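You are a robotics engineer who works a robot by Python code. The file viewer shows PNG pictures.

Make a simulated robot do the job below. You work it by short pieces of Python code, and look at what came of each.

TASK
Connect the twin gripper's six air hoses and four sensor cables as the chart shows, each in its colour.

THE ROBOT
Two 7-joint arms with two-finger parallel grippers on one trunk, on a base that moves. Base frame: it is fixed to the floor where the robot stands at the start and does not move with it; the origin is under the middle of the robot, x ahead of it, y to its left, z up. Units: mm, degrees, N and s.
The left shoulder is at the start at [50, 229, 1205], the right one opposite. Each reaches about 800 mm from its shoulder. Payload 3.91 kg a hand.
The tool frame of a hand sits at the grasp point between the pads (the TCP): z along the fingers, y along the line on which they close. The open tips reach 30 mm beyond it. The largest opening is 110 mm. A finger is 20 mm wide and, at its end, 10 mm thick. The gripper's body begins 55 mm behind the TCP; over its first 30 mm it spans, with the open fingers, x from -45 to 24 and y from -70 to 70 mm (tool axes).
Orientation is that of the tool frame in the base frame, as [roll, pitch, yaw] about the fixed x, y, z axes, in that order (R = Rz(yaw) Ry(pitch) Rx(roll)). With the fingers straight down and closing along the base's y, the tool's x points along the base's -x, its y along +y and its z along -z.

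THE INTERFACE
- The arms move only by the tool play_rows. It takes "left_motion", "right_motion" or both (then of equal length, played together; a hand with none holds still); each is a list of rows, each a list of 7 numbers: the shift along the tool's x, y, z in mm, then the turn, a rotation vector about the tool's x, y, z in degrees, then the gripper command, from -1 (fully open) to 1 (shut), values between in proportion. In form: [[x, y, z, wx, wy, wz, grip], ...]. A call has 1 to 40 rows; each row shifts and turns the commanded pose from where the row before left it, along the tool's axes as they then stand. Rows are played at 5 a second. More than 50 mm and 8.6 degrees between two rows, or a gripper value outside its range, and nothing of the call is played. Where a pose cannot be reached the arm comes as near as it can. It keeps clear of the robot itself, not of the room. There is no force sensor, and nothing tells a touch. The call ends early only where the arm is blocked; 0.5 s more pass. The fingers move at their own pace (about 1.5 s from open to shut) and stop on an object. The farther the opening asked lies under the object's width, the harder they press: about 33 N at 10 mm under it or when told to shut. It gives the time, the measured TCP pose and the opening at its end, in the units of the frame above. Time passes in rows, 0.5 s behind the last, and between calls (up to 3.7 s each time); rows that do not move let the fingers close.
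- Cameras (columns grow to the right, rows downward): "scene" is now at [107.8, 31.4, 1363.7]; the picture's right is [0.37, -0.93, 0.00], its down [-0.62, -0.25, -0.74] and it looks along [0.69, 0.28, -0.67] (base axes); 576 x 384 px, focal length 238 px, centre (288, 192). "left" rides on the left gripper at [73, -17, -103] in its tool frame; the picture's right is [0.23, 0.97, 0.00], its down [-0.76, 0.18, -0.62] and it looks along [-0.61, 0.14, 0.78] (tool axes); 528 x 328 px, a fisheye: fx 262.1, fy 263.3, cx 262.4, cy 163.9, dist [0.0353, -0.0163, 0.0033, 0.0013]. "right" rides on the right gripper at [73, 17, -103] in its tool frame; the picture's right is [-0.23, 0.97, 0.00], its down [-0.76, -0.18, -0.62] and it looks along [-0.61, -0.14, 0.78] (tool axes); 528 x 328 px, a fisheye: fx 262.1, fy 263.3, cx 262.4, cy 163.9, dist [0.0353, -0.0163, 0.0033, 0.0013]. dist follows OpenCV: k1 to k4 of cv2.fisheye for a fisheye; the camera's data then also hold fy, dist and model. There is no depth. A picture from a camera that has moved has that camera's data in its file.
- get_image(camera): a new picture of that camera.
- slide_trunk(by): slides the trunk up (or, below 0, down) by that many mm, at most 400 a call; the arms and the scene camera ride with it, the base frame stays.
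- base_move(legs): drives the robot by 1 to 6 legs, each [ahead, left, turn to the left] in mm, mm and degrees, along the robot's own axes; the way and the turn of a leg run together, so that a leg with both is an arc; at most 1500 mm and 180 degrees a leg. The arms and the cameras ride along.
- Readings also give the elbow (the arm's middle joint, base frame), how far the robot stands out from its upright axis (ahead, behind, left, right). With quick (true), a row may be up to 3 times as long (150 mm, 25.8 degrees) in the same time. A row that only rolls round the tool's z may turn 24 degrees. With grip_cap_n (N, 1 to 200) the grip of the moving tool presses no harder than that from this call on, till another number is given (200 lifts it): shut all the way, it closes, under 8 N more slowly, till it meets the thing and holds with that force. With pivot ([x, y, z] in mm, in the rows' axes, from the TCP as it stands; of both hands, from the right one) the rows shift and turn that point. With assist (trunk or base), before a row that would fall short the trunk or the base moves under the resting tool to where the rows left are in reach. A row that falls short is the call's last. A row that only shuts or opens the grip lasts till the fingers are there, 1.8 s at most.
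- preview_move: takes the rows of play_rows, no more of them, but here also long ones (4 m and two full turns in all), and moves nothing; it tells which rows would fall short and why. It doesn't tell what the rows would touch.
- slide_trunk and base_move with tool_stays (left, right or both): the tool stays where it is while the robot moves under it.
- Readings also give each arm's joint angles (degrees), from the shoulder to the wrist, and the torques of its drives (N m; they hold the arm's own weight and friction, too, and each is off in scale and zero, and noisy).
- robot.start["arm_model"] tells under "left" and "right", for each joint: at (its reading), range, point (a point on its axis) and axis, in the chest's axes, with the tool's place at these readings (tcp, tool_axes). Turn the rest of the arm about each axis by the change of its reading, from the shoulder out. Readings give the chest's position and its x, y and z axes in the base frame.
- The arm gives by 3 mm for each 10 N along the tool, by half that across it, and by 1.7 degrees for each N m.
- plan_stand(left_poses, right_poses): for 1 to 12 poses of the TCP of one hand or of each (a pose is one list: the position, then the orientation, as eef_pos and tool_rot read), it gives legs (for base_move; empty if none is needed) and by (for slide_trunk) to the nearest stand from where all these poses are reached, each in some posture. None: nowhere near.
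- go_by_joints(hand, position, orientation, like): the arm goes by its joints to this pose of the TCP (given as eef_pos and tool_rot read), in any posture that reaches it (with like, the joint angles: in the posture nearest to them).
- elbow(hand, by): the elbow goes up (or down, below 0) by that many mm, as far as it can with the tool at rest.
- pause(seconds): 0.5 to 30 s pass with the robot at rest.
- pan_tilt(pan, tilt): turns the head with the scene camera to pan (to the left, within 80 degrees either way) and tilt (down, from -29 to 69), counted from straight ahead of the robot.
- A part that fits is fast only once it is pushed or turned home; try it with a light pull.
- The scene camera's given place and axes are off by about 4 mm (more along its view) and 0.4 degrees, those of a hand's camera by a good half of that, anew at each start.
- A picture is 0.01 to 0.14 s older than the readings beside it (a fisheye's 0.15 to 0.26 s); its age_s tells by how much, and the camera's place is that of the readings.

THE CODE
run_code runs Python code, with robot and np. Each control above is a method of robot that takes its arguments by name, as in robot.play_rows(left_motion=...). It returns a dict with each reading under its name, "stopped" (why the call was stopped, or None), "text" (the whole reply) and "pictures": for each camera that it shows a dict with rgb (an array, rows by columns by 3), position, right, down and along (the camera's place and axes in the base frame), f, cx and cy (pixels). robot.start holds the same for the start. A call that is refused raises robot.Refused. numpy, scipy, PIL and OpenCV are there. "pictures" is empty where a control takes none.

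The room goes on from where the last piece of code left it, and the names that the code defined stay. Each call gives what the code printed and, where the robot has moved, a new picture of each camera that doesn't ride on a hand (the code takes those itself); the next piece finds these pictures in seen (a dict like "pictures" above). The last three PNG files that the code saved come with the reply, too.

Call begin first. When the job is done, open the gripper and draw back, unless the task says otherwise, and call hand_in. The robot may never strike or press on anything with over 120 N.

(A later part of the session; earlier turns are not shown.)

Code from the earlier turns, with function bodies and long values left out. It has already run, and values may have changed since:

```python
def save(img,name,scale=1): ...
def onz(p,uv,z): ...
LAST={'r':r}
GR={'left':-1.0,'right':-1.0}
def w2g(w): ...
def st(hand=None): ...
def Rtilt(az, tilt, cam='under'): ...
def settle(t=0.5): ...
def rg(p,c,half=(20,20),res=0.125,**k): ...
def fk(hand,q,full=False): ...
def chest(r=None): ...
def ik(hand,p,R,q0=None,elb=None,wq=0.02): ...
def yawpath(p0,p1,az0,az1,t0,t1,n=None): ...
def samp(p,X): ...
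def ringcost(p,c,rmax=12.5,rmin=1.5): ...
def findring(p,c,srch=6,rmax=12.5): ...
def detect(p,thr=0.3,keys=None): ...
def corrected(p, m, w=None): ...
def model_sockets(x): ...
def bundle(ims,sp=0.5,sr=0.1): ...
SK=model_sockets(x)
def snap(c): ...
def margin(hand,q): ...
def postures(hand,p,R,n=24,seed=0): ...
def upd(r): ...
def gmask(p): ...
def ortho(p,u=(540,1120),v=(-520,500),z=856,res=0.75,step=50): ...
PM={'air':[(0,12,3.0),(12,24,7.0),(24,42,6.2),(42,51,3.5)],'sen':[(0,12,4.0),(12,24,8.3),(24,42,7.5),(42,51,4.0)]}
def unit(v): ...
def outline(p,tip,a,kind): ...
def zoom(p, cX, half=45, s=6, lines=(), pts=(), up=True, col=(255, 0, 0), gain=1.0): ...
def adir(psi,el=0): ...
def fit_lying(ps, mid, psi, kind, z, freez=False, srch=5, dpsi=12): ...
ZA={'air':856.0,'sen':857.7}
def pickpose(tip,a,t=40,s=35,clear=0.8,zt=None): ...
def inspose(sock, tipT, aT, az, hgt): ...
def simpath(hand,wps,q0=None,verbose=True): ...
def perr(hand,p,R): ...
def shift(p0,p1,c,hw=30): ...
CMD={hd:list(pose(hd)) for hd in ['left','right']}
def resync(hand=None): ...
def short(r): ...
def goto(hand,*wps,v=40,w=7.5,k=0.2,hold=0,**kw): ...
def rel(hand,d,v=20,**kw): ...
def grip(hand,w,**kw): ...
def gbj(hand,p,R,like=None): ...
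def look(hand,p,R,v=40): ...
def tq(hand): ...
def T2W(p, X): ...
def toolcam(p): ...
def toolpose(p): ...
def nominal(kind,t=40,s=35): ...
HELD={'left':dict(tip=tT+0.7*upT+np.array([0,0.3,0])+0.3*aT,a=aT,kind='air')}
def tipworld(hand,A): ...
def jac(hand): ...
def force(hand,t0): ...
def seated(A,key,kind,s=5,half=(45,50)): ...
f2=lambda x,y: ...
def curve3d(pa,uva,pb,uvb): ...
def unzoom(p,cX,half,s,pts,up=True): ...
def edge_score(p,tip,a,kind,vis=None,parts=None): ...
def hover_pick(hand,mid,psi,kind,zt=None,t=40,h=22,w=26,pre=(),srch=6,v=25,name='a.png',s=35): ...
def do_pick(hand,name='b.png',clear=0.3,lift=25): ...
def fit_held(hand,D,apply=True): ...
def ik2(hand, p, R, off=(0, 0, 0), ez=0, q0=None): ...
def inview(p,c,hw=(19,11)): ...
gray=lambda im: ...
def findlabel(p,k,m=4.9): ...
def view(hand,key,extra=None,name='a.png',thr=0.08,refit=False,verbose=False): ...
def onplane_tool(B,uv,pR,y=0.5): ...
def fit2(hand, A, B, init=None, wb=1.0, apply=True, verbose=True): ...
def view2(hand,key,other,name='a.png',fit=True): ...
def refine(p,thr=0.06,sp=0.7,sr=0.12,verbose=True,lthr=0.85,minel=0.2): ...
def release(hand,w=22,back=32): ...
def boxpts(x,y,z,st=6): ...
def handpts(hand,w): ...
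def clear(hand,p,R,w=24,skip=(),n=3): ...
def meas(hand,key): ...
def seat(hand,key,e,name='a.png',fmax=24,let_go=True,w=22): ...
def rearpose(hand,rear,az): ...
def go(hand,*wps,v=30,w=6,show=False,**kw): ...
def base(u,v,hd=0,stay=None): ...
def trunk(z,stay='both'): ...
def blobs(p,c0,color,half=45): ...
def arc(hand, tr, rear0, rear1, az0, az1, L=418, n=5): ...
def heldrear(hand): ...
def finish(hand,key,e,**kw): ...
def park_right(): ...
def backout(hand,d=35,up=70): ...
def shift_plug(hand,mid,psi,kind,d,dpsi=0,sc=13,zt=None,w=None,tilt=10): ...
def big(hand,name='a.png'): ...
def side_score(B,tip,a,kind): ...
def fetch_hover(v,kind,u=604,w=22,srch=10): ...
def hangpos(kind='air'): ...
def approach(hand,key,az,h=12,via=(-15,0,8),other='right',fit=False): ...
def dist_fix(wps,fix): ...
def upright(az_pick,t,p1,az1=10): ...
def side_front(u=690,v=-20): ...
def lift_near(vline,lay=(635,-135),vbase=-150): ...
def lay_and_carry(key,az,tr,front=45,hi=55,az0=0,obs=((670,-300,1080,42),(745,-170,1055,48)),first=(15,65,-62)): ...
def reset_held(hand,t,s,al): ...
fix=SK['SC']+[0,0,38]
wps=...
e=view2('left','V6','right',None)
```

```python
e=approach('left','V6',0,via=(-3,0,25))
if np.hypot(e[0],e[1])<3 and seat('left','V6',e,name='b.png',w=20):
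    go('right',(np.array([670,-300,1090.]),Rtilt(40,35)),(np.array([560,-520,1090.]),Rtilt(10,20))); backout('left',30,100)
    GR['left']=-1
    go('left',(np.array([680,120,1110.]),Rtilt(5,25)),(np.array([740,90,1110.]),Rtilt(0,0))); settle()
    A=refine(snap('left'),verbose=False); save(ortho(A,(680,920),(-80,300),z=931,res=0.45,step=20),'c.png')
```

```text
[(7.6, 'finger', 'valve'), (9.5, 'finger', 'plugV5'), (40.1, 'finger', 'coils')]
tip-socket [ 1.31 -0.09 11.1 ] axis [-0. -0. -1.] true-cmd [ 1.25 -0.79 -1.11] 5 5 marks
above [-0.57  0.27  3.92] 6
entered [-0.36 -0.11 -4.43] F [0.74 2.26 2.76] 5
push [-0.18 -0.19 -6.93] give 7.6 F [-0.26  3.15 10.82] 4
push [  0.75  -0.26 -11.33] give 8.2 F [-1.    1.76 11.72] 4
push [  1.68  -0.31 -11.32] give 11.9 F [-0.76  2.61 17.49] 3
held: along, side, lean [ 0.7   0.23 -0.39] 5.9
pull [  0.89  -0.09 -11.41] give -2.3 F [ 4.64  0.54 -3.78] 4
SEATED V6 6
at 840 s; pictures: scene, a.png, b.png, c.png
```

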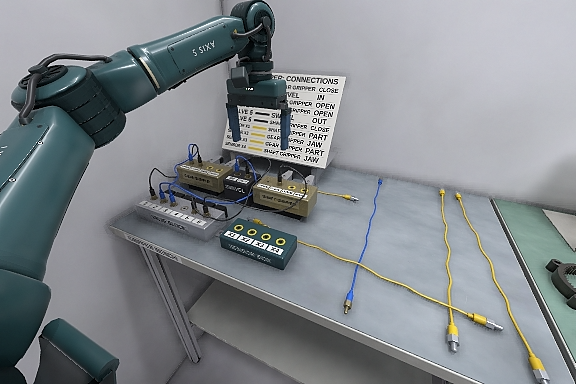

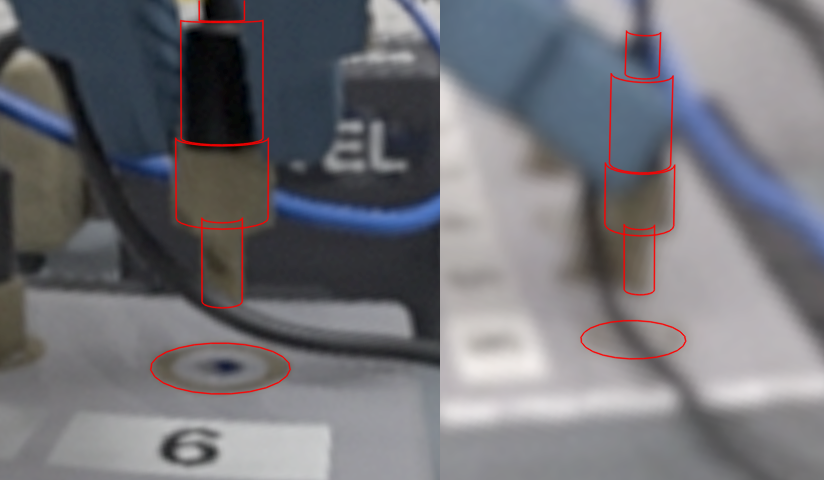

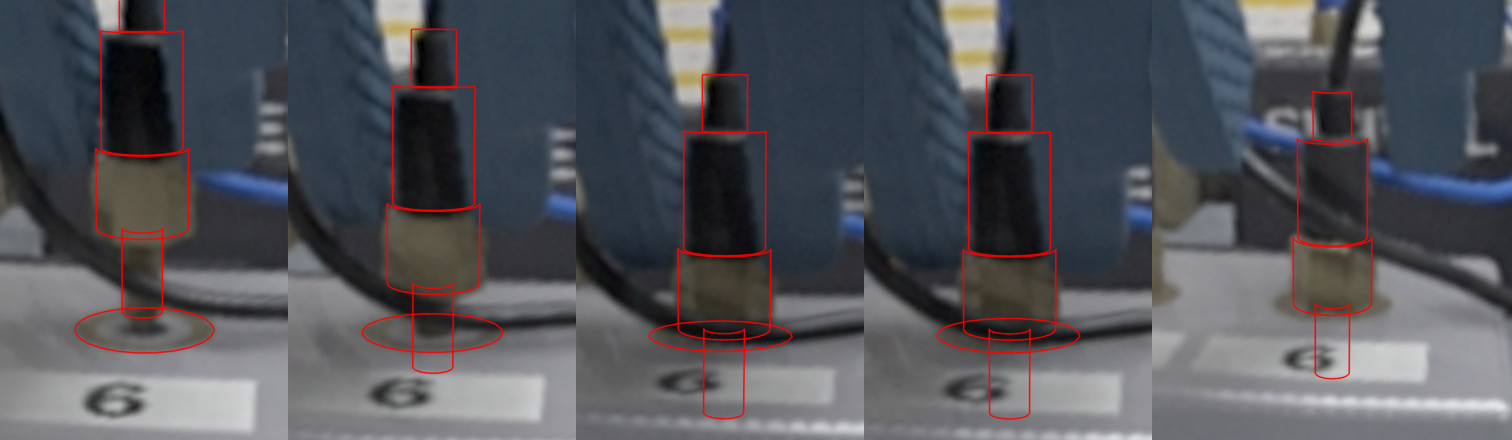

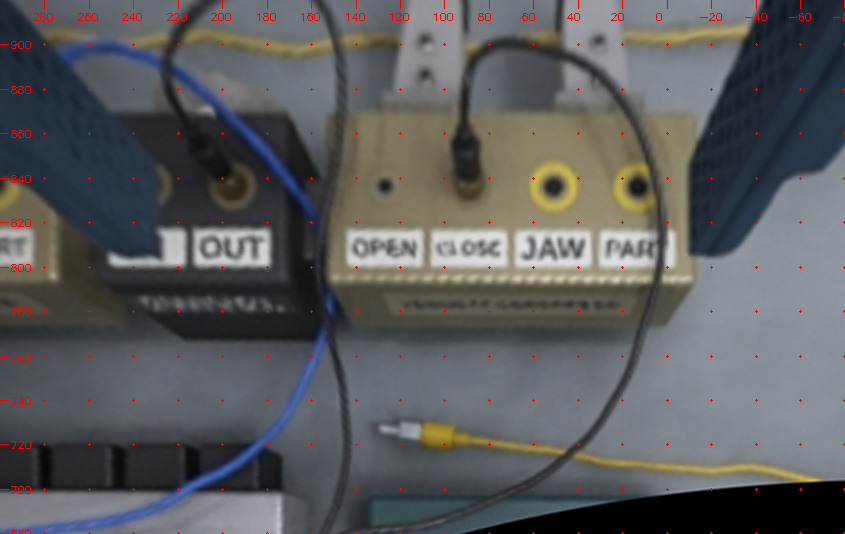

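```python
go('left',(np.array([640,60,1120.]),Rtilt(20,0)))
go('right',(np.array([470,-600,1100.]),Rtilt(0,10)))
base(200,-330); r=upd(robot.pan_tilt(pan=10,tilt=40))
a=adir(-96); pp,RR=pickpose(np.array([668,-402,857.7])+24*a,a,40,38.5); print(clear('left',pp,RR,28))
go('left',(np.array([660,-250,1060.]),Rtilt(55,-15)),(pp+[0,0,90],RR),show=True)
hover_pick('left',(668,-402),-96,'sen',w=28,s=38.5,srch=8)
```

```text
base [ 204.2  -332.02] 0.1999999999999993 [496.0, 295.0, 523.0, 601.0]
[(40.7, 'body', 'table'), (84.4, 'wrist', 'table'), (152.7, 'camera', 'table')]
[ 660. -250. 1060.] q [113.  29. -97.  87. -56.  90. -68.] err 0.0 elb [ 509.   29. 1210.] wr [ 688. -210. 1244.]
[ 671. -375.  971.] q [ 98.  25. -99.  90. -57.  52. -41.] err 0.0 elb [ 537.    8. 1142.] wr [ 683. -254. 1117.]
plug [ 667.87 -395.91  -92.26] score 16.0 refined False true-cmd [ 0.9  -0.66 -1.03]
at 851 s; pictures: scene, a.png
```

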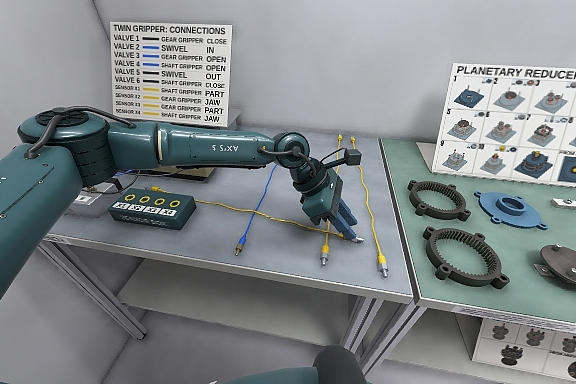

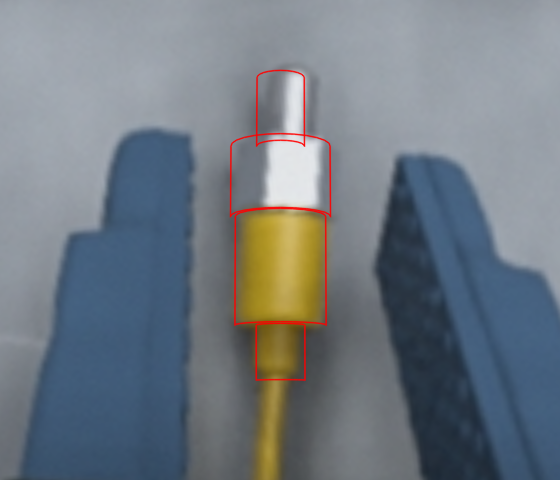

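```python
PM['sen']=[(-0.7,12,4.0),(12,24,8.4),(24,42,7.4),(42,50.5,4.0)]
k=LAST['pk']; m=k['tip']-24*k['a']; k['a']=adir(-94.5); k['tip']=m+24*k['a']
do_pick('left',clear=-1.0); H=HELD['left']
p0,R0_=CMD['left']
go('left',(p0+[15,0,100],R0_),(np.array([705,-420,1100.]),Rtilt(88,-35)),(np.array([705,-440,1160.]),Rtilt(88,-35)),v=14,show=True); settle()
A=snap('left'); fit_held('left',A,apply=False)
```

```text
F down [-0.04 -0.2   0.1 ]
width 12.8 12.8
held: along, side, lean [-0.64  0.48 -0.84] 10.0
[ 684. -369. 1005.] q [100.  25. -96.  88. -56.  56. -40.] err 0.0 elb [ 536.    9. 1154.] wr [ 694. -247. 1150.]
[ 705. -420. 1100.] q [110.  10. -93.  69. -52.  68. -35.] err 0.0 elb [ 541.  -66. 1210.] wr [ 709. -311. 1256.]
[ 705. -440. 1160.] q [115.   4. -90.  58. -49.  75. -36.] err 0.0 elb [ 533. -101. 1236.] wr [ 709. -331. 1316.]
held: along, side, lean [-0.47  0.65  0.56] 9.9
at 861 s; pictures: scene, b.png
```

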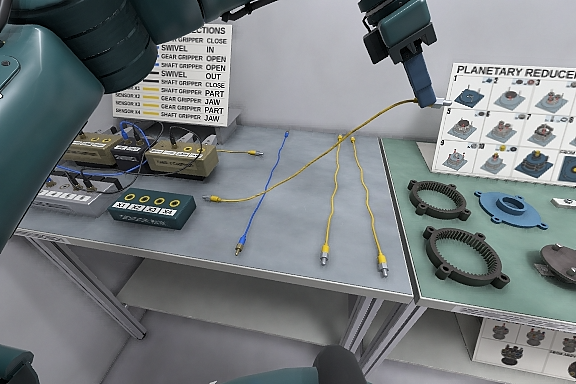

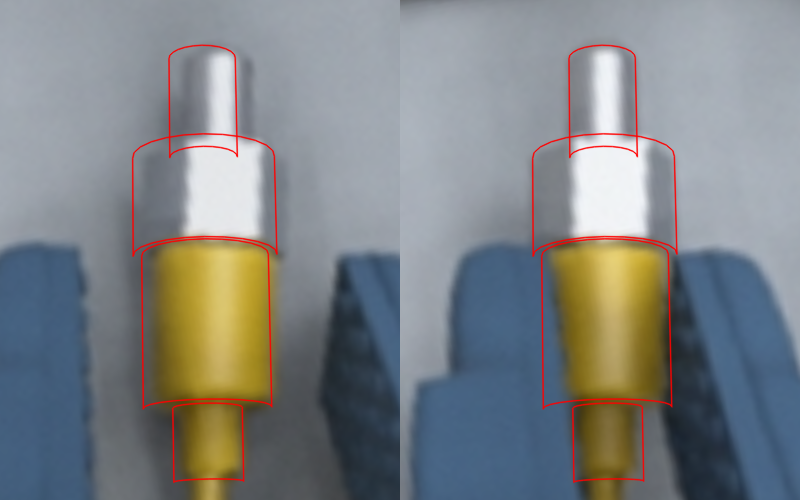

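```python
PM['sen']=[(-0.7,12,4.0),(12,24,8.1),(24,42,7.0),(42,50,3.8)]; ZA['sen']=857.3
trunk(1200); upd(robot.pan_tilt(pan=0,tilt=32))
p0=CMD['left'][0]
go('left',*(yawpath(p0,(690,-300,1210),88,50,-35,5,3)+yawpath((690,-300,1210),(660,-200,1270),50,5,5,50,3)),v=15,w=4,show=True)
base(190,-165,stay='left')
go('left',(np.array([650,-140,1330.]),Rtilt(3,50)),(np.array([640,-135,1366.]),Rtilt(0,50)),v=6)
tgt=np.array([588,-135,1364.]); go('left',(tgt,Rtilt(0,50)),v=np.linalg.norm(tgt-CMD['left'][0])/12.9); settle(3)
A=snap('left'); fit_held('left',A,apply=False)
GR['right']=-1; go('right',(np.array([640,-380,1060.]),Rtilt(40,40))); settle(2)
S,B,g=hangpos(); print(g)
```

```text
NOTE: right hand out of reach, approached as far as the arm can: row 1
[ 701. -394. 1177.] q [119.   0. -91.  47. -49.  95. -51.] err 0.0 elb [ 523. -122. 1252.] wr [ 719. -326. 1353.]
[ 695. -347. 1193.] q [123.  -0. -94.  45. -54. 107. -66.] err 0.0 elb [ 511. -124. 1271.] wr [ 708. -322. 1381.]
[ 690. -300. 1210.] q [128.   4. -97.  54. -61. 110. -79.] err 0.0 elb [ 497.  -99. 1292.] wr [ 679. -313. 1399.]
[ 680. -267. 1230.] q [134.  11. -97.  69. -71. 107. -90.] err 0.0 elb [ 476.  -62. 1313.] wr [ 627. -304. 1409.]
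[ 670. -233. 1250.] q [138.  22. -96.  87. -81. 100. -99.] err 0.0 elb [ 449.   -7. 1321.] wr [ 568. -271. 1406.]
[ 660. -200. 1270.] q [ 141.   35.  -93.  104.  -92.   90. -108.] err 0.0 elb [ 420.   59. 1306.] wr [ 515. -213. 1392.]
base [ 191.83 -165.11] 0.3999999999999986 [503.0, 295.0, 296.0, 601.0]
held: along, side, lean [-0.19  0.5   1.08] 9.5
[ 649.87 -130.1   880.2 ]
at 891 s; pictures: scene, b.png
```

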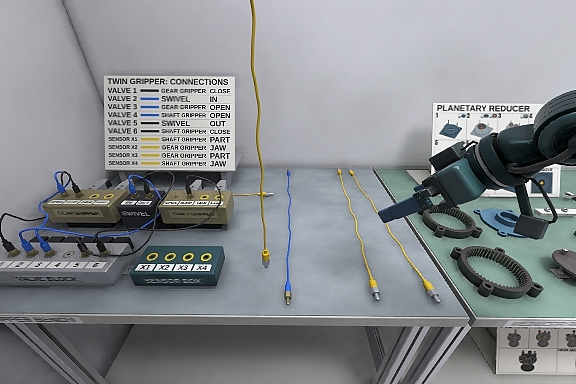

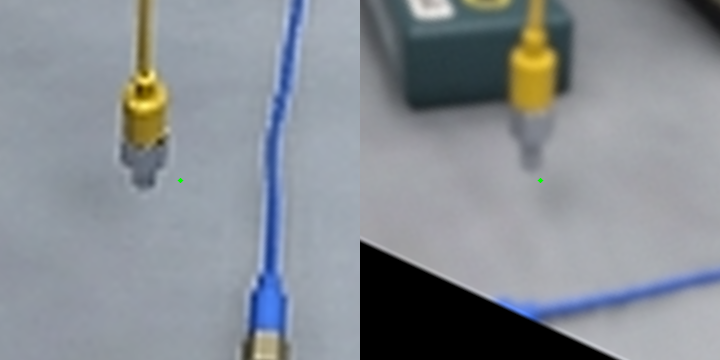

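```python
print(chest()[0])
def trunk(z,stay='left'):
    by=float(z-chest()[0][2])
    if abs(by)<12: return
    upd(robot.slide_trunk(by=by,tool_stays=stay)); resync()
rel('left',[3,-10,0],v=0.8); settle(2)
lay_and_carry('GP',20,(665,-85,857),front=30,hi=50,obs=((670,-220,1090,42),(745,-20,1055,50)),first=(25,62,-62))
e=view2('left','GP','right',None); big('left')
```

```text
[ 187.62 -166.22 1102.8 ]
fit2 along,side,across,lean,pitch [ 0.15  0.51 -0.85  1.39  5.58] -> tool tilt 55.6 tip [24.89  0.94 48.4 ]
tip-socket [-30.7   -9.79  48.13] axis [-0.11  0.01 -0.99] true-cmd [-1.25 -0.69 -1.54] 5 0 marks
at 913 s; pictures: scene, a.png
```

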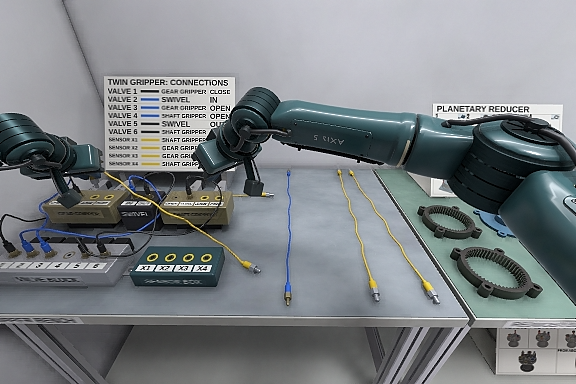

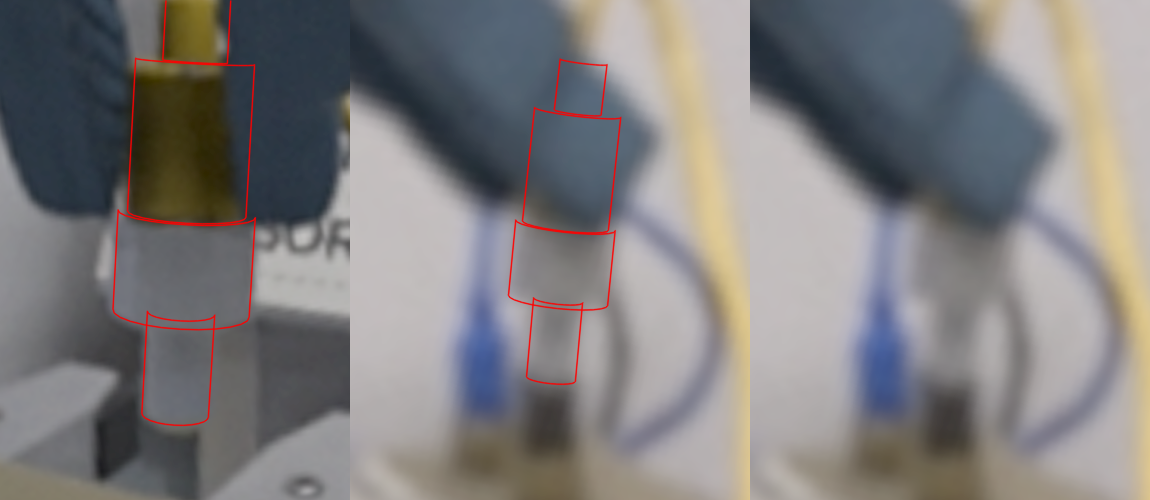

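```python
reset_held('left',40,38.5,-0.6); fit_held('left',LAST['A'])
go('right',(np.array([765,10,1060.]),Rtilt(46,42)))
e=approach('left','GP',20,h=9,via=(-8,-3,15),fit=True); big('left','b.png')
```

```text
held: along, side, lean [-0.3   0.48  0.99] 7.9
[(9.9, 'finger', 'gear'), (10.8, 'finger', 'swivel'), (25.5, 'camera', 'plugV5')]
fit2 along,side,across,lean,pitch [ 0.22  0.69  0.7  -0.58  5.96] -> tool tilt 56.0 tip [25.56  0.51 47.3 ]
tip-socket [-1.85 -1.34  9.47] axis [-0.09 -0.06 -0.99] true-cmd [-0.75 -0.92 -0.95] 4 5 marks
at 917 s; pictures: scene, a.png, b.png
```

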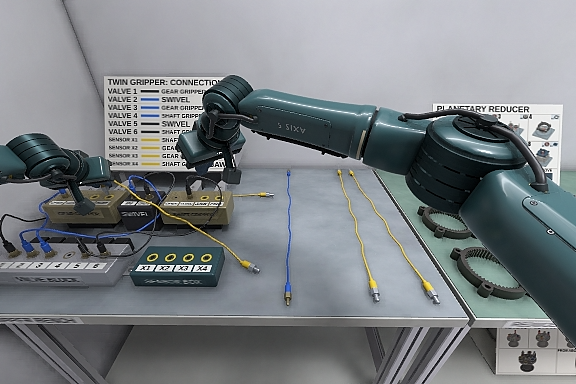

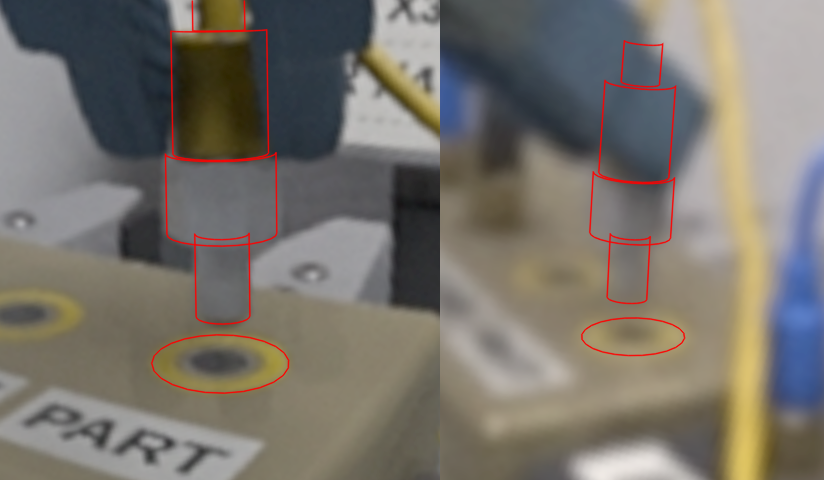

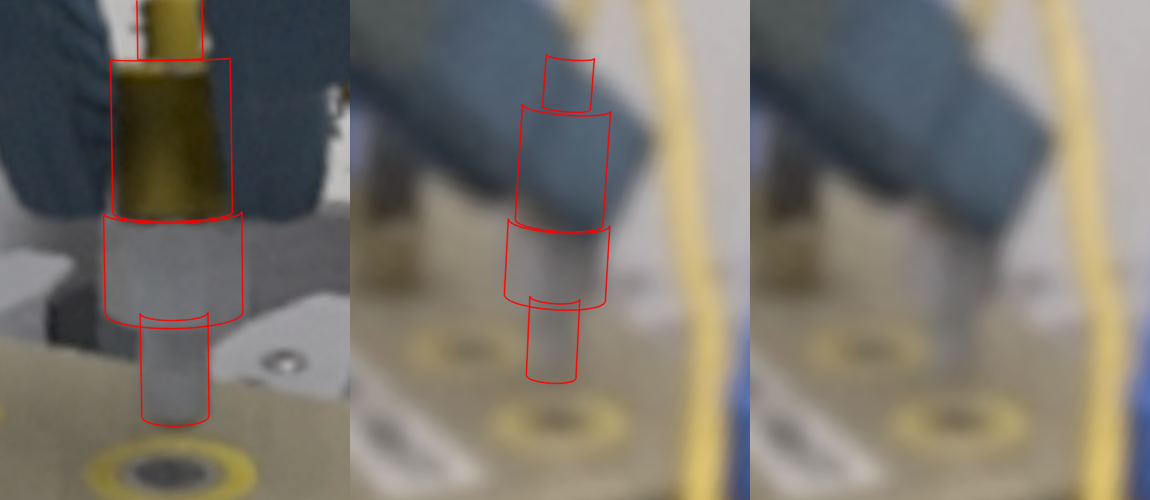

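```python
import inspect
e=approach('left','GP',20,h=9,via=(0,0,4))
print(e)
big('left','big.png')
```

```text
[(9.0, 'camera', 'plugV5'), (9.2, 'camera', 'plugV6'), (9.8, 'finger', 'gear')]
tip-socket [0.21 0.14 9.2 ] axis [-0. -0. -1.] true-cmd [-0.33 -0.69 -0.63] 2 5 marks
[0.21 0.14 9.2 ]
at 918 s; pictures: scene, a.png, big.png
```

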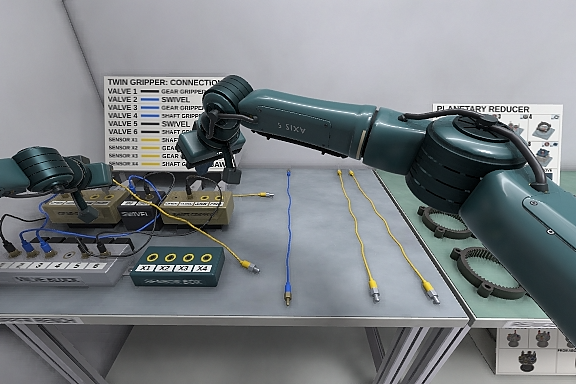

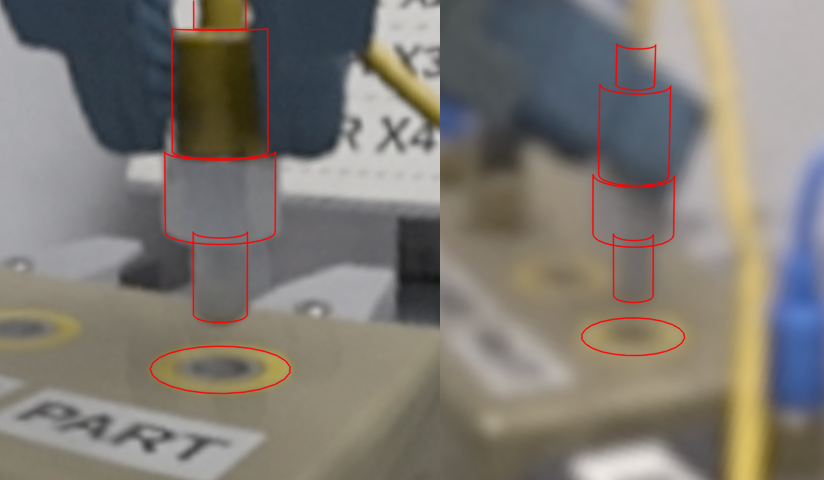

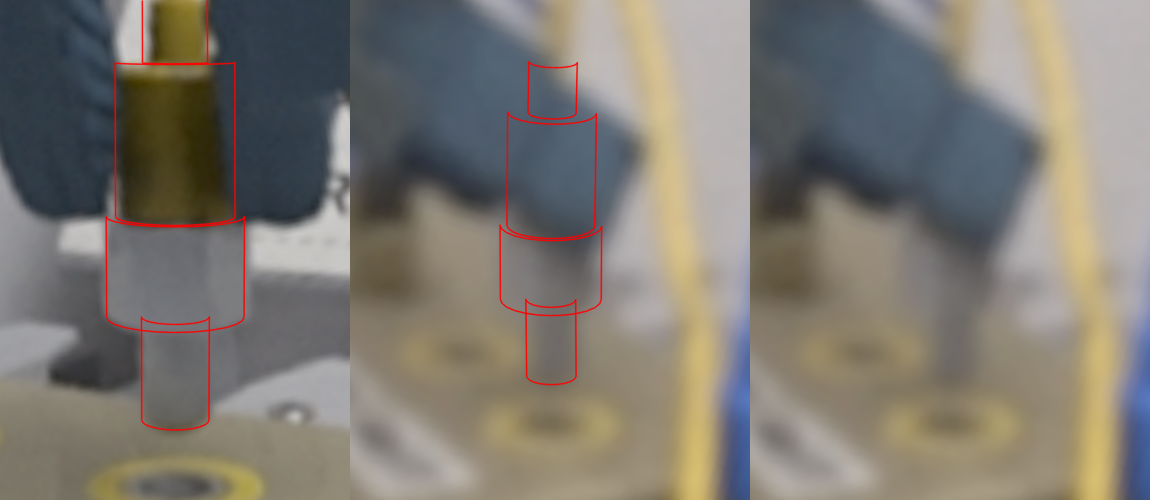

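```python
ok=seat('left','GP',e)
print(ok)
```

```text
above [ 0.31 -0.45  3.94] 2
entered [ 0.21  0.18 -4.4 ] F [ 0.74 -0.8   2.94] 2
push [-0.42  1.31 -7.91] give 6.7 F [0.91 1.23 9.49] 0
push [  1.14   0.39 -11.73] give 7.8 F [1.17 1.14 9.41] 0
push [  0.57  -0.05 -12.46] give 10.9 F [ 0.76  0.58 14.01] 0
push [  0.4    0.51 -12.69] give 13.5 F [ 1.31  2.14 17.36] 0
held: along, side, lean [-0.39  0.65  0.57] 6.3
pull [  0.28   0.62 -11.88] give -1.4 F [ 2.46 -0.33 -3.45] 0
SEATED GP 3
True
at 931 s; pictures: scene, a.png
```

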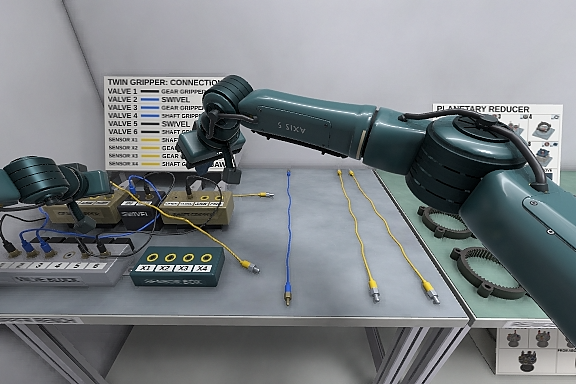

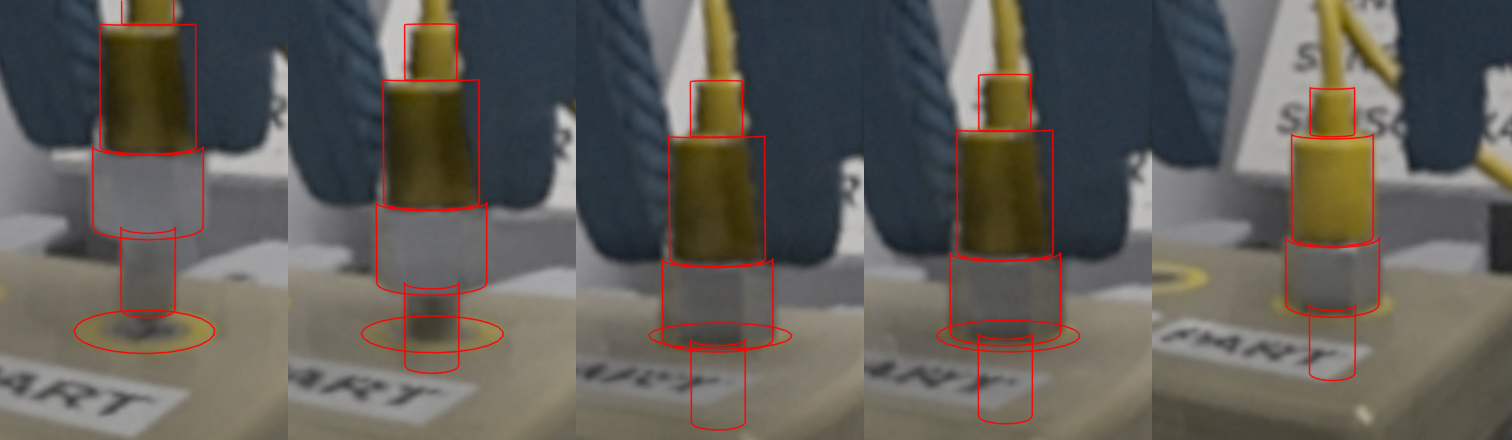

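```python
park_right()
backout('left')
st()
GR['left']=w2g(28)
go('left',(np.array([720,150,1090.]),Rtilt(30,25)),(np.array([680,10,1040.]),Rtilt(45,-5)),(np.array([665,-70,985.]),Rtilt(60,-32)),show=True)
settle(); A=refine(snap('left'),verbose=False)
save(np.hstack([ortho(A,(560,800),(-200,60),858,0.4,20)]),'a.png'); save(A['rgb'],'b.png')
```

```text
left p [ 755.65  273.92 1063.4 ] z [ 0.78  0.29 -0.56] x [-0.53 -0.19 -0.83] w 25.0 elb [ 339.35  349.78 1151.1 ] q [118.2, 71.7, -111.9, 103.7, -128.0, 60.2, -117.7]
right p [ 599.48 -419.41 1079.6 ] z [ 0.4   0.15 -0.9 ] x [-0.85 -0.31 -0.43] w 0.0 elb [ 353.41 -677.15 1160.3 ] q [116.3, 69.6, -88.4, 123.2, -82.2, 86.1, -144.3]
[ 720.  150. 1090.] q [ 122.   51. -105.   94.  -93.   90. -110.] err 0.0 elb [ 417.  293. 1211.] wr [ 650.  110. 1262.]
[ 680.   10. 1040.] q [ 113.   36. -102.   86.  -67.   94.  -86.] err 0.0 elb [ 478.  232. 1203.] wr [ 692.   22. 1229.]
[665. -70. 985.] q [100.  35. -98.  83. -51.  80. -75.] err 0.0 elb [ 499.  226. 1147.] wr [ 715.   17. 1146.]
at 941 s; pictures: scene, a.png, b.png
```

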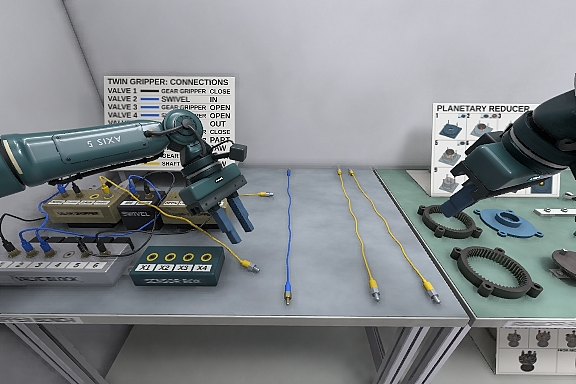

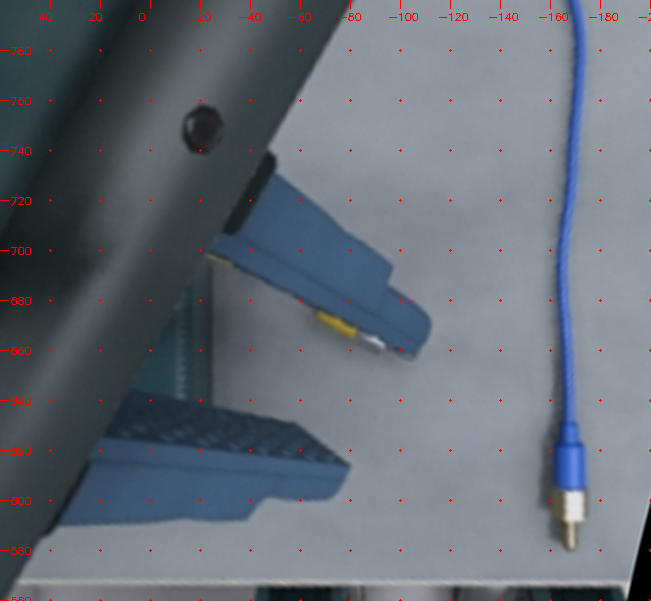

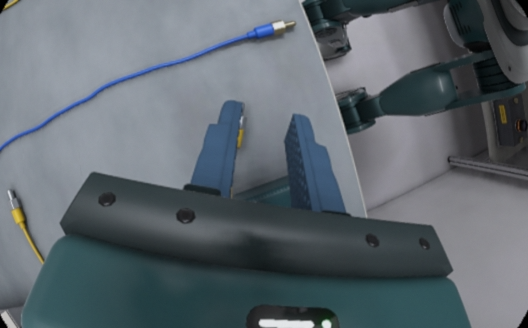

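```python
xx=hover_pick('left',(671,-83),-116,'sen',t=40,w=28,s=38.5,srch=8,h=26)
k=LAST['pk']; pp,RR=pickpose(k['tip'],k['a'],40,38.5); print(clear('left',pp,RR,28,n=4)); st('left')
```

```text
plug [ 673.04  -85.75 -111.41] score 17.2 refined False true-cmd [-1.32 -0.95 -0.65]
[(0.4, 'body', 'sbox'), (5.7, 'finger', 'sbox'), (18.7, 'body', 'shaft'), (40.7, 'body', 'table')]
left p [680.62 -60.09 905.8 ] z [-0.28 -0.57 -0.77] x [-0.34 -0.69  0.64] w 27.6 elb [ 498.83  231.87 1098.2 ] q [88.2, 35.8, -96.9, 77.3, -49.8, 74.2, -83.5]
at 943 s; pictures: scene, a.png
```

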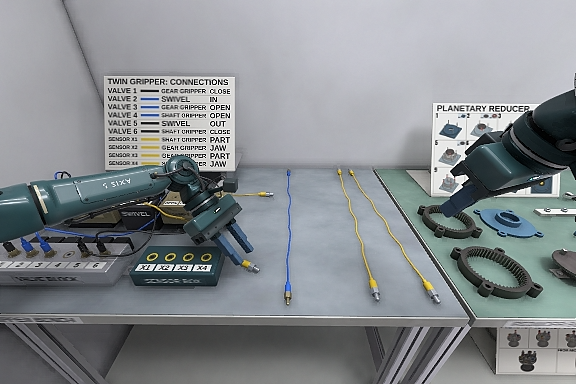

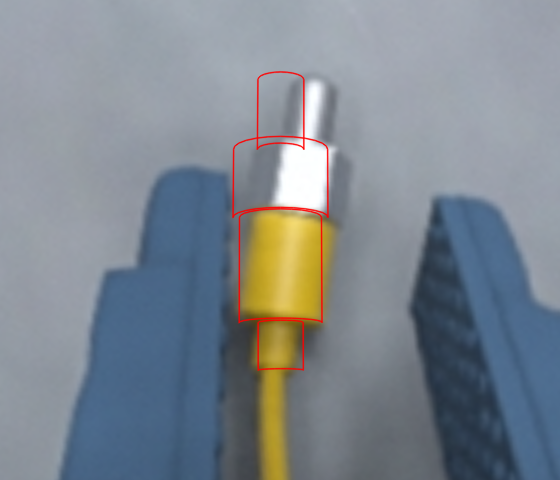

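```python
k=LAST['pk']; A=k['A']
px=unzoom(A,k['tip']-28*k['a'],(70,60),4,[(316,82),(275,368)],up=k['a'])
P=[onz(A,q,857.3) for q in px]; print(P, np.linalg.norm(P[0]-P[1]))
a=unit(P[0]-P[1]); psi=np.degrees(np.arctan2(a[1],a[0])); mid=P[0]-24*a; print(psi,mid)
tip,a,xx,sc_=fit_lying([A],mid[:2],psi,'sen',857.3,srch=1,dpsi=2); print(xx,sc_)
save(np.hstack([zoom(A,tip-28*a,(70,60),4,outline(A,tip,a,'sen'),up=a),zoom(A,tip-28*a,(70,60),4,outline(A,P[0],unit(P[0]-P[1]),'sen'),up=a)]),'a.png')
for t in (40,37,35,33):
    pp,RR=pickpose(tip,a,t,38.5); print(t,clear('left',pp,RR,26,n=3))
```

```text
[array([ 658.31, -106.16,  857.3 ]), array([683.26, -62.1 , 857.3 ])] 50.63485066912775
-119.52797385033503 [670.14 -85.28 857.3 ]
[ 671.06  -84.46 -119.83  853.44] 17.748688365050935
40 [(4.4, 'body', 'sbox'), (4.6, 'finger', 'sbox'), (18.4, 'body', 'shaft')]
37 [(6.1, 'body', 'sbox'), (7.4, 'finger', 'sbox'), (25.2, 'body', 'shaft')]
35 [(8.5, 'body', 'sbox'), (9.2, 'finger', 'sbox'), (29.8, 'body', 'shaft')]
33 [(10.9, 'finger', 'sbox'), (11.3, 'body', 'sbox'), (34.5, 'body', 'shaft')]
at 943 s; pictures: a.png
```

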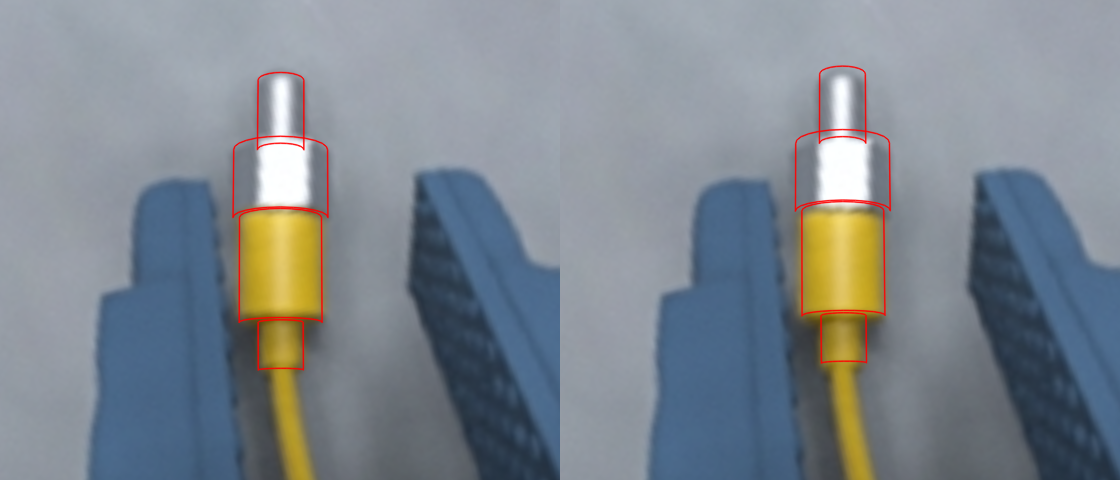

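```python
LAST['pk'].update(tip=tip,a=a,t=37)
do_pick('left',clear=-1.0,name='b.png'); st('left')
```

```text
F down [-0.08 -0.8  -0.22]
width 12.7 12.7
held: along, side, lean [3.38 0.86 0.99] 10.4
left p [685.12 -61.78 905.6 ] z [-0.3  -0.53 -0.8 ] x [-0.4  -0.69  0.61] w 12.7 elb [ 505.69  217.1  1097.2 ] q [89.7, 33.3, -98.5, 74.9, -50.4, 76.4, -86.1]
at 947 s; pictures: scene, b.png
```

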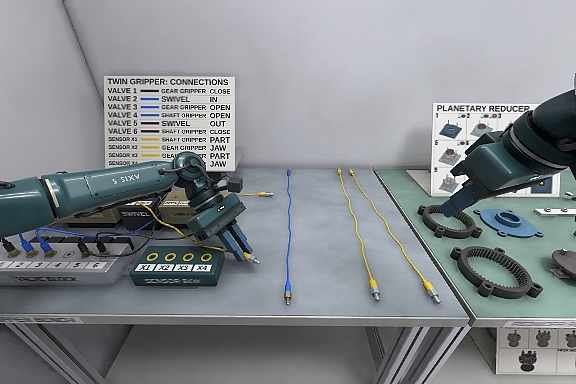

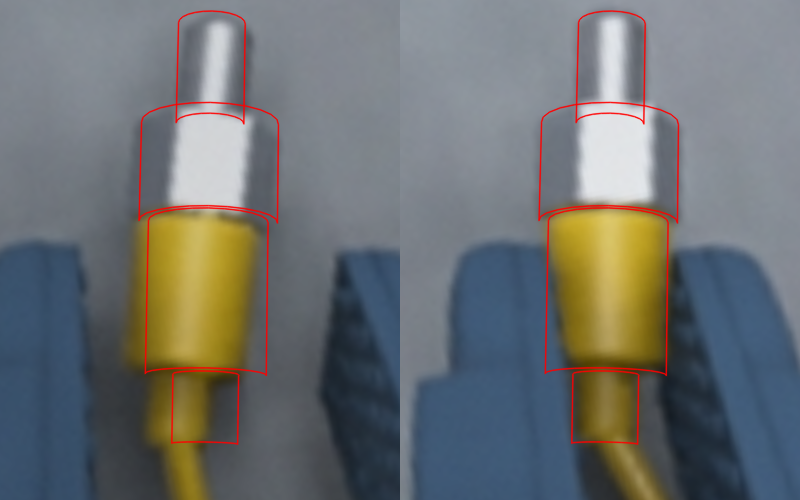

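```python
print(chest()[0])
H=HELD['left']
for du,dv in ((0,0),(-50,0),(-50,-60),(0,-100),(-80,0)):
    off=np.array([du,dv,0.])
    print('base shift',du,dv)
    wps=upright(60,37,(690,10,1060),az1=15)+[rearpose('left',SK['X3']+[0,0,49.5+60],10),rearpose('left',SK['X3']+[0,0,49.5-14],10)]
    simpath('left',[(p-off,R) for p,R in wps])
print(dist_fix(wps,SK['GP']+[0,0,38]))
```

```text
[ 187.19 -166.61 1104.5 ]
base shift 0 0
[685. -57. 975.] q [ 96.  34. -96.  76. -48.  82. -82.] err 0.0 elb [ 501.  223. 1132.] wr [ 741.   42. 1127.]
[686. -40. 996.] q [ 106.   31. -101.   80.  -61.   88.  -84.] err 0.0 elb [ 502.  205. 1178.] wr [ 717.   -4. 1180.]
[ 687.  -23. 1018.] q [ 114.   30. -105.   92.  -77.   88.  -84.] err 0.0 elb [ 490.  204. 1214.] wr [ 666.  -40. 1206.]
[ 689.   -7. 1039.] q [ 120.   33. -109.  107.  -97.   85.  -83.] err 0.0 elb [ 470.  219. 1235.] wr [ 602.  -49. 1202.]
[ 690.   10. 1060.] q [ 123.   40. -113.  123. -122.   82.  -80.] err 0.0 elb [ 447.  249. 1235.] wr [ 543.  -29. 1174.]
[ 644.   38. 1003.] q [ 120.   51. -119.  137. -135.   79.  -76.] err 0.0 elb [ 421.  293. 1200.] wr [ 494.   13. 1117.]
[644.  38. 929.] q [ 109.   48. -125.  135. -150.   79.  -68.] err 0.0 elb [ 445.  285. 1163.] wr [ 494.   13. 1043.]
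base shift -50 0
[735. -57. 975.] q [ 95.  25. -96.  57. -47.  89. -90.] err 0.0 elb [ 523.  178. 1128.] wr [ 791.   42. 1127.]
[736. -40. 996.] q [ 104.   23. -102.   63.  -61.   91.  -93.] err 0.0 elb [ 520.  167. 1173.] wr [ 767.   -4. 1180.]
[ 737.  -23. 1018.] q [ 112.   24. -107.   77.  -77.   87.  -93.] err 0.0 elb [ 506.  175. 1210.] wr [ 716.  -40. 1206.]
[ 739.   -7. 1039.] q [ 119.   29. -111.   95.  -96.   81.  -90.] err 0.0 elb [ 484.  198. 1233.] wr [ 652.  -49. 1202.]
[ 740.   10. 1060.] q [ 122.   37. -115.  112. -123.   76.  -84.] err 0.0 elb [ 460.  234. 1234.] wr [ 593.  -29. 1174.]
[ 694.   38. 1003.] q [ 118.   47. -120.  126. -135.   73.  -80.] err 0.0 elb [ 435.  280. 1202.] wr [ 544.   13. 1117.]
[694.  38. 929.] q [ 108.   45. -124.  125. -148.   72.  -72.] err 0.0 elb [ 456.  273. 1166.] wr [ 544.   13. 1043.]
base shift -50 -60
[735.   3. 975.] q [ 95.  31. -96.  56. -47.  93. -95.] err 0.0 elb [ 510.  208. 1127.] wr [ 791.  102. 1127.]
[736.  20. 996.] q [ 104.   30. -102.   65.  -63.   93.  -98.] err 0.0 elb [ 505.  203. 1169.] wr [ 767.   56. 1180.]
[ 737.   37. 1018.] q [ 112.   33. -106.   80.  -79.   89.  -98.] err 0.0 elb [ 488.  216. 1200.] wr [ 716.   20. 1206.]
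[ 739.   53. 1039.] q [ 117.   39. -109.   98. -100.   82.  -96.] err 0.0 elb [ 463.  244. 1215.] wr [ 652.   11. 1202.]
[ 740.   70. 1060.] q [ 119.   48. -112.  114. -126.   74.  -93.] err 0.0 elb [ 431.  282. 1205.] wr [ 593.   31. 1174.]
[ 694.   98. 1003.] q [ 115.   61. -116.  127. -137.   69.  -92.] err 0.0 elb [ 389.  326. 1168.] wr [ 544.   73. 1117.]
[694.  98. 929.] q [ 105.   59. -120.  126. -151.   66.  -83.] err 0.0 elb [ 404.  321. 1140.] wr [ 544.   73. 1043.]
base shift 0 -100
[685.  43. 975.] q [ 96.  45. -97.  74. -48.  90. -92.] err 0.0 elb [ 468.  268. 1129.] wr [ 741.  142. 1127.]
[686.  60. 996.] q [ 106.   43. -100.   81.  -64.   93.  -93.] err 0.0 elb [ 467.  261. 1165.] wr [ 717.   96. 1180.]
[ 687.   77. 1018.] q [ 113.   45. -103.   95.  -82.   91.  -95.] err 0.0 elb [ 451.  270. 1190.] wr [ 666.   60. 1206.]
[ 689.   93. 1039.] q [ 117.   51. -105.  111. -102.   87.  -96.] err 0.0 elb [ 424.  293. 1195.] wr [ 602.   51. 1202.]
[ 690.  110. 1060.] q [ 118.   61. -107.  125. -128.   79.  -97.] err 0.0 elb [ 384.  326. 1177.] wr [ 543.   71. 1174.]
[ 644.  138. 1003.] q [ 113.   76. -112.  136. -138.   71.  -99.] err 0.0 elb [ 323.  360. 1134.] wr [ 494.  113. 1117.]
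[644. 138. 929.] q [ 102.   74. -118.  135. -154.   66.  -90.] err 0.0 elb [ 334.  357. 1117.] wr [ 494.  113. 1043.]
base shift -80 0
[765. -57. 975.] q [ 94.  17. -96.  40. -47.  94. -96.] err 0.0 elb [ 537.  138. 1124.] wr [ 821.   42. 1127.]
[766. -40. 996.] q [ 103.   17. -103.   50.  -60.   94.  -99.] err 0.0 elb [ 531.  135. 1168.] wr [ 797.   -4. 1180.]
[ 767.  -23. 1018.] q [ 111.   20. -108.   67.  -76.   87.  -99.] err 0.0 elb [ 515.  153. 1206.] wr [ 746.  -40. 1206.]
[ 769.   -7. 1039.] q [ 118.   26. -112.   87.  -95.   79.  -95.] err 0.0 elb [ 493.  182. 1231.] wr [ 682.  -49. 1202.]
[ 770.   10. 1060.] q [ 121.   34. -116.  105. -122.   72.  -87.] err 0.0 elb [ 469.  222. 1234.] wr [ 623.  -29. 1174.]
[ 724.   38. 1003.] q [ 118.   45. -120.  119. -134.   69.  -82.] err 0.0 elb [ 445.  270. 1204.] wr [ 574.   13. 1117.]
[724.  38. 929.] q [ 108.   43. -124.  118. -146.   68.  -74.] err 0.0 elb [ 464.  264. 1168.] wr [ 574.   13. 1043.]
[394, 369, 348, 333, 325, 313, 315]
at 947 s; pictures: none, as the robot has not moved
```

```python
wps=upright(60,37,(690,10,1060),az1=15)+[rearpose('left',SK['X3']+[0,0,49.5+45],10)]
go('left',*wps,v=20,w=6)
def side_x(u=690,v=-120,z=995,az=55,t=45):
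    GR['right']=w2g(2)
    go('right',(np.array([650,v-150,1060.]),Rtilt(45,42)),(np.array([u,v,z*1.]),Rtilt(az,t))); settle()
side_x(); st()
e=view2('left','X3','right'); big('left','big.png'); save(np.hstack([LAST['A']['rgb'],LAST['B']['rgb']]),'b.png')
```

```text
left p [643.18  37.23 988.  ] z [ 0.79  0.13 -0.6 ] x [-0.59 -0.12 -0.8 ] w 12.7 elb [ 427.53  286.45 1205.5 ] q [120.8, 49.2, -123.2, 136.7, -137.3, 77.6, -72.6]
right p [ 690.31 -122.81  996.7 ] z [ 0.4   0.58 -0.71] x [-0.41 -0.58 -0.7 ] w 0.0 elb [ 522.03 -518.1  1139.  ] q [97.5, 27.3, -93.7, 103.5, -103.9, 47.2, -150.4]
fit2 along,side,across,lean,pitch [ 0.47  0.74  0.09  0.04 -1.37] -> tool tilt 51.6 tip [28.3   0.76 50.53]
tip-socket [ 0.42 -1.4  43.64] axis [ 0.03 -0.02 -1.  ] true-cmd [ 0.24 -0.65 -0.84] 5 2 marks
at 957 s; pictures: scene, a.png, big.png, b.png
```

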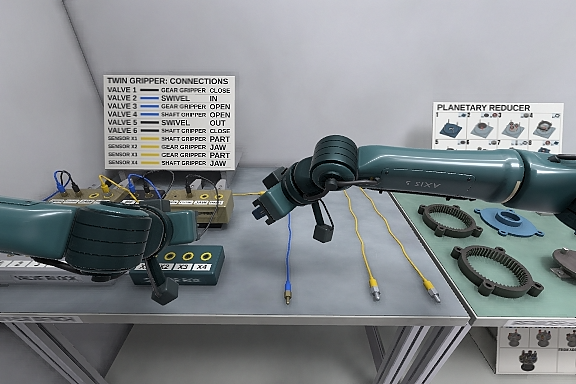

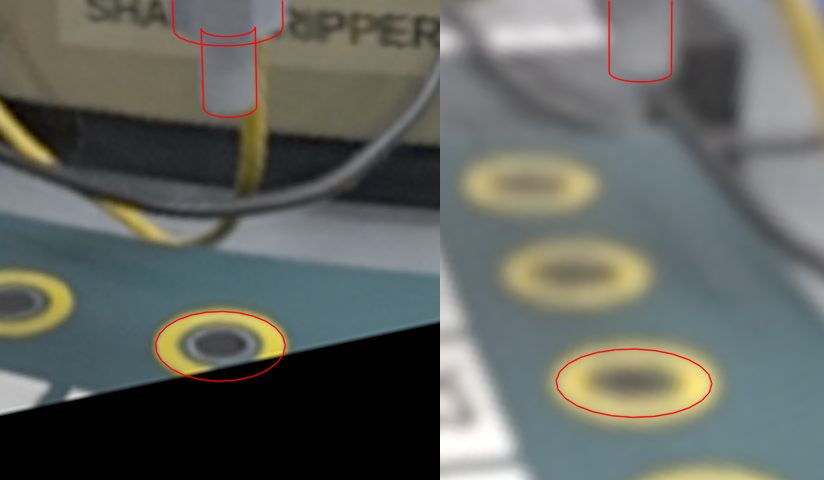

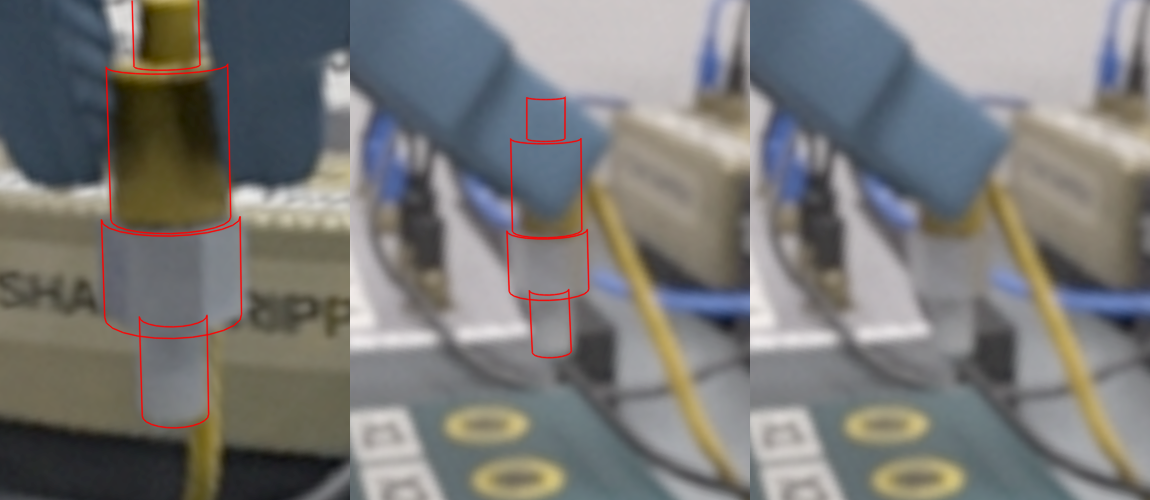

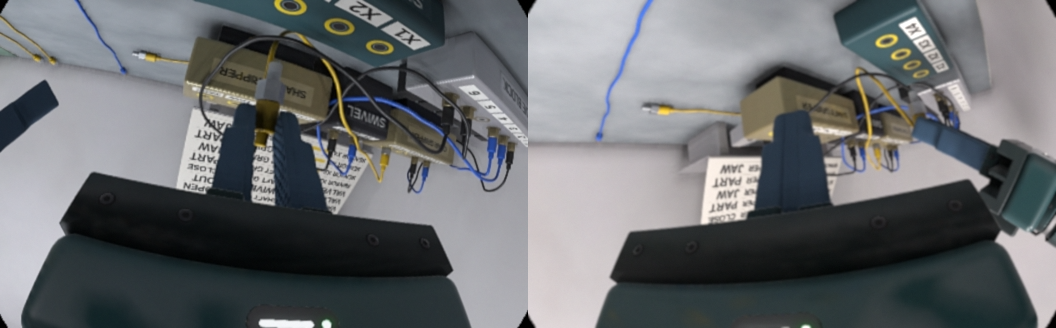

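```python
e=approach('left','X3',10,h=9,via=(0,0,8),fit=True); big('left','big.png')
```

```text
[(14.5, 'finger', 'sbox'), (61.4, 'body', 'sbox'), (82.6, 'camera', 'table')]
fit2 along,side,across,lean,pitch [ 0.19  0.69 -0.91 -0.08  5.17] -> tool tilt 56.8 tip [28.84  0.66 50.04]
tip-socket [-0.81  0.16  8.36] axis [-0.09 -0.02 -1.  ] true-cmd [-0.03 -0.35 -1.42] 4 2 marks
at 959 s; pictures: scene, a.png, big.png
```

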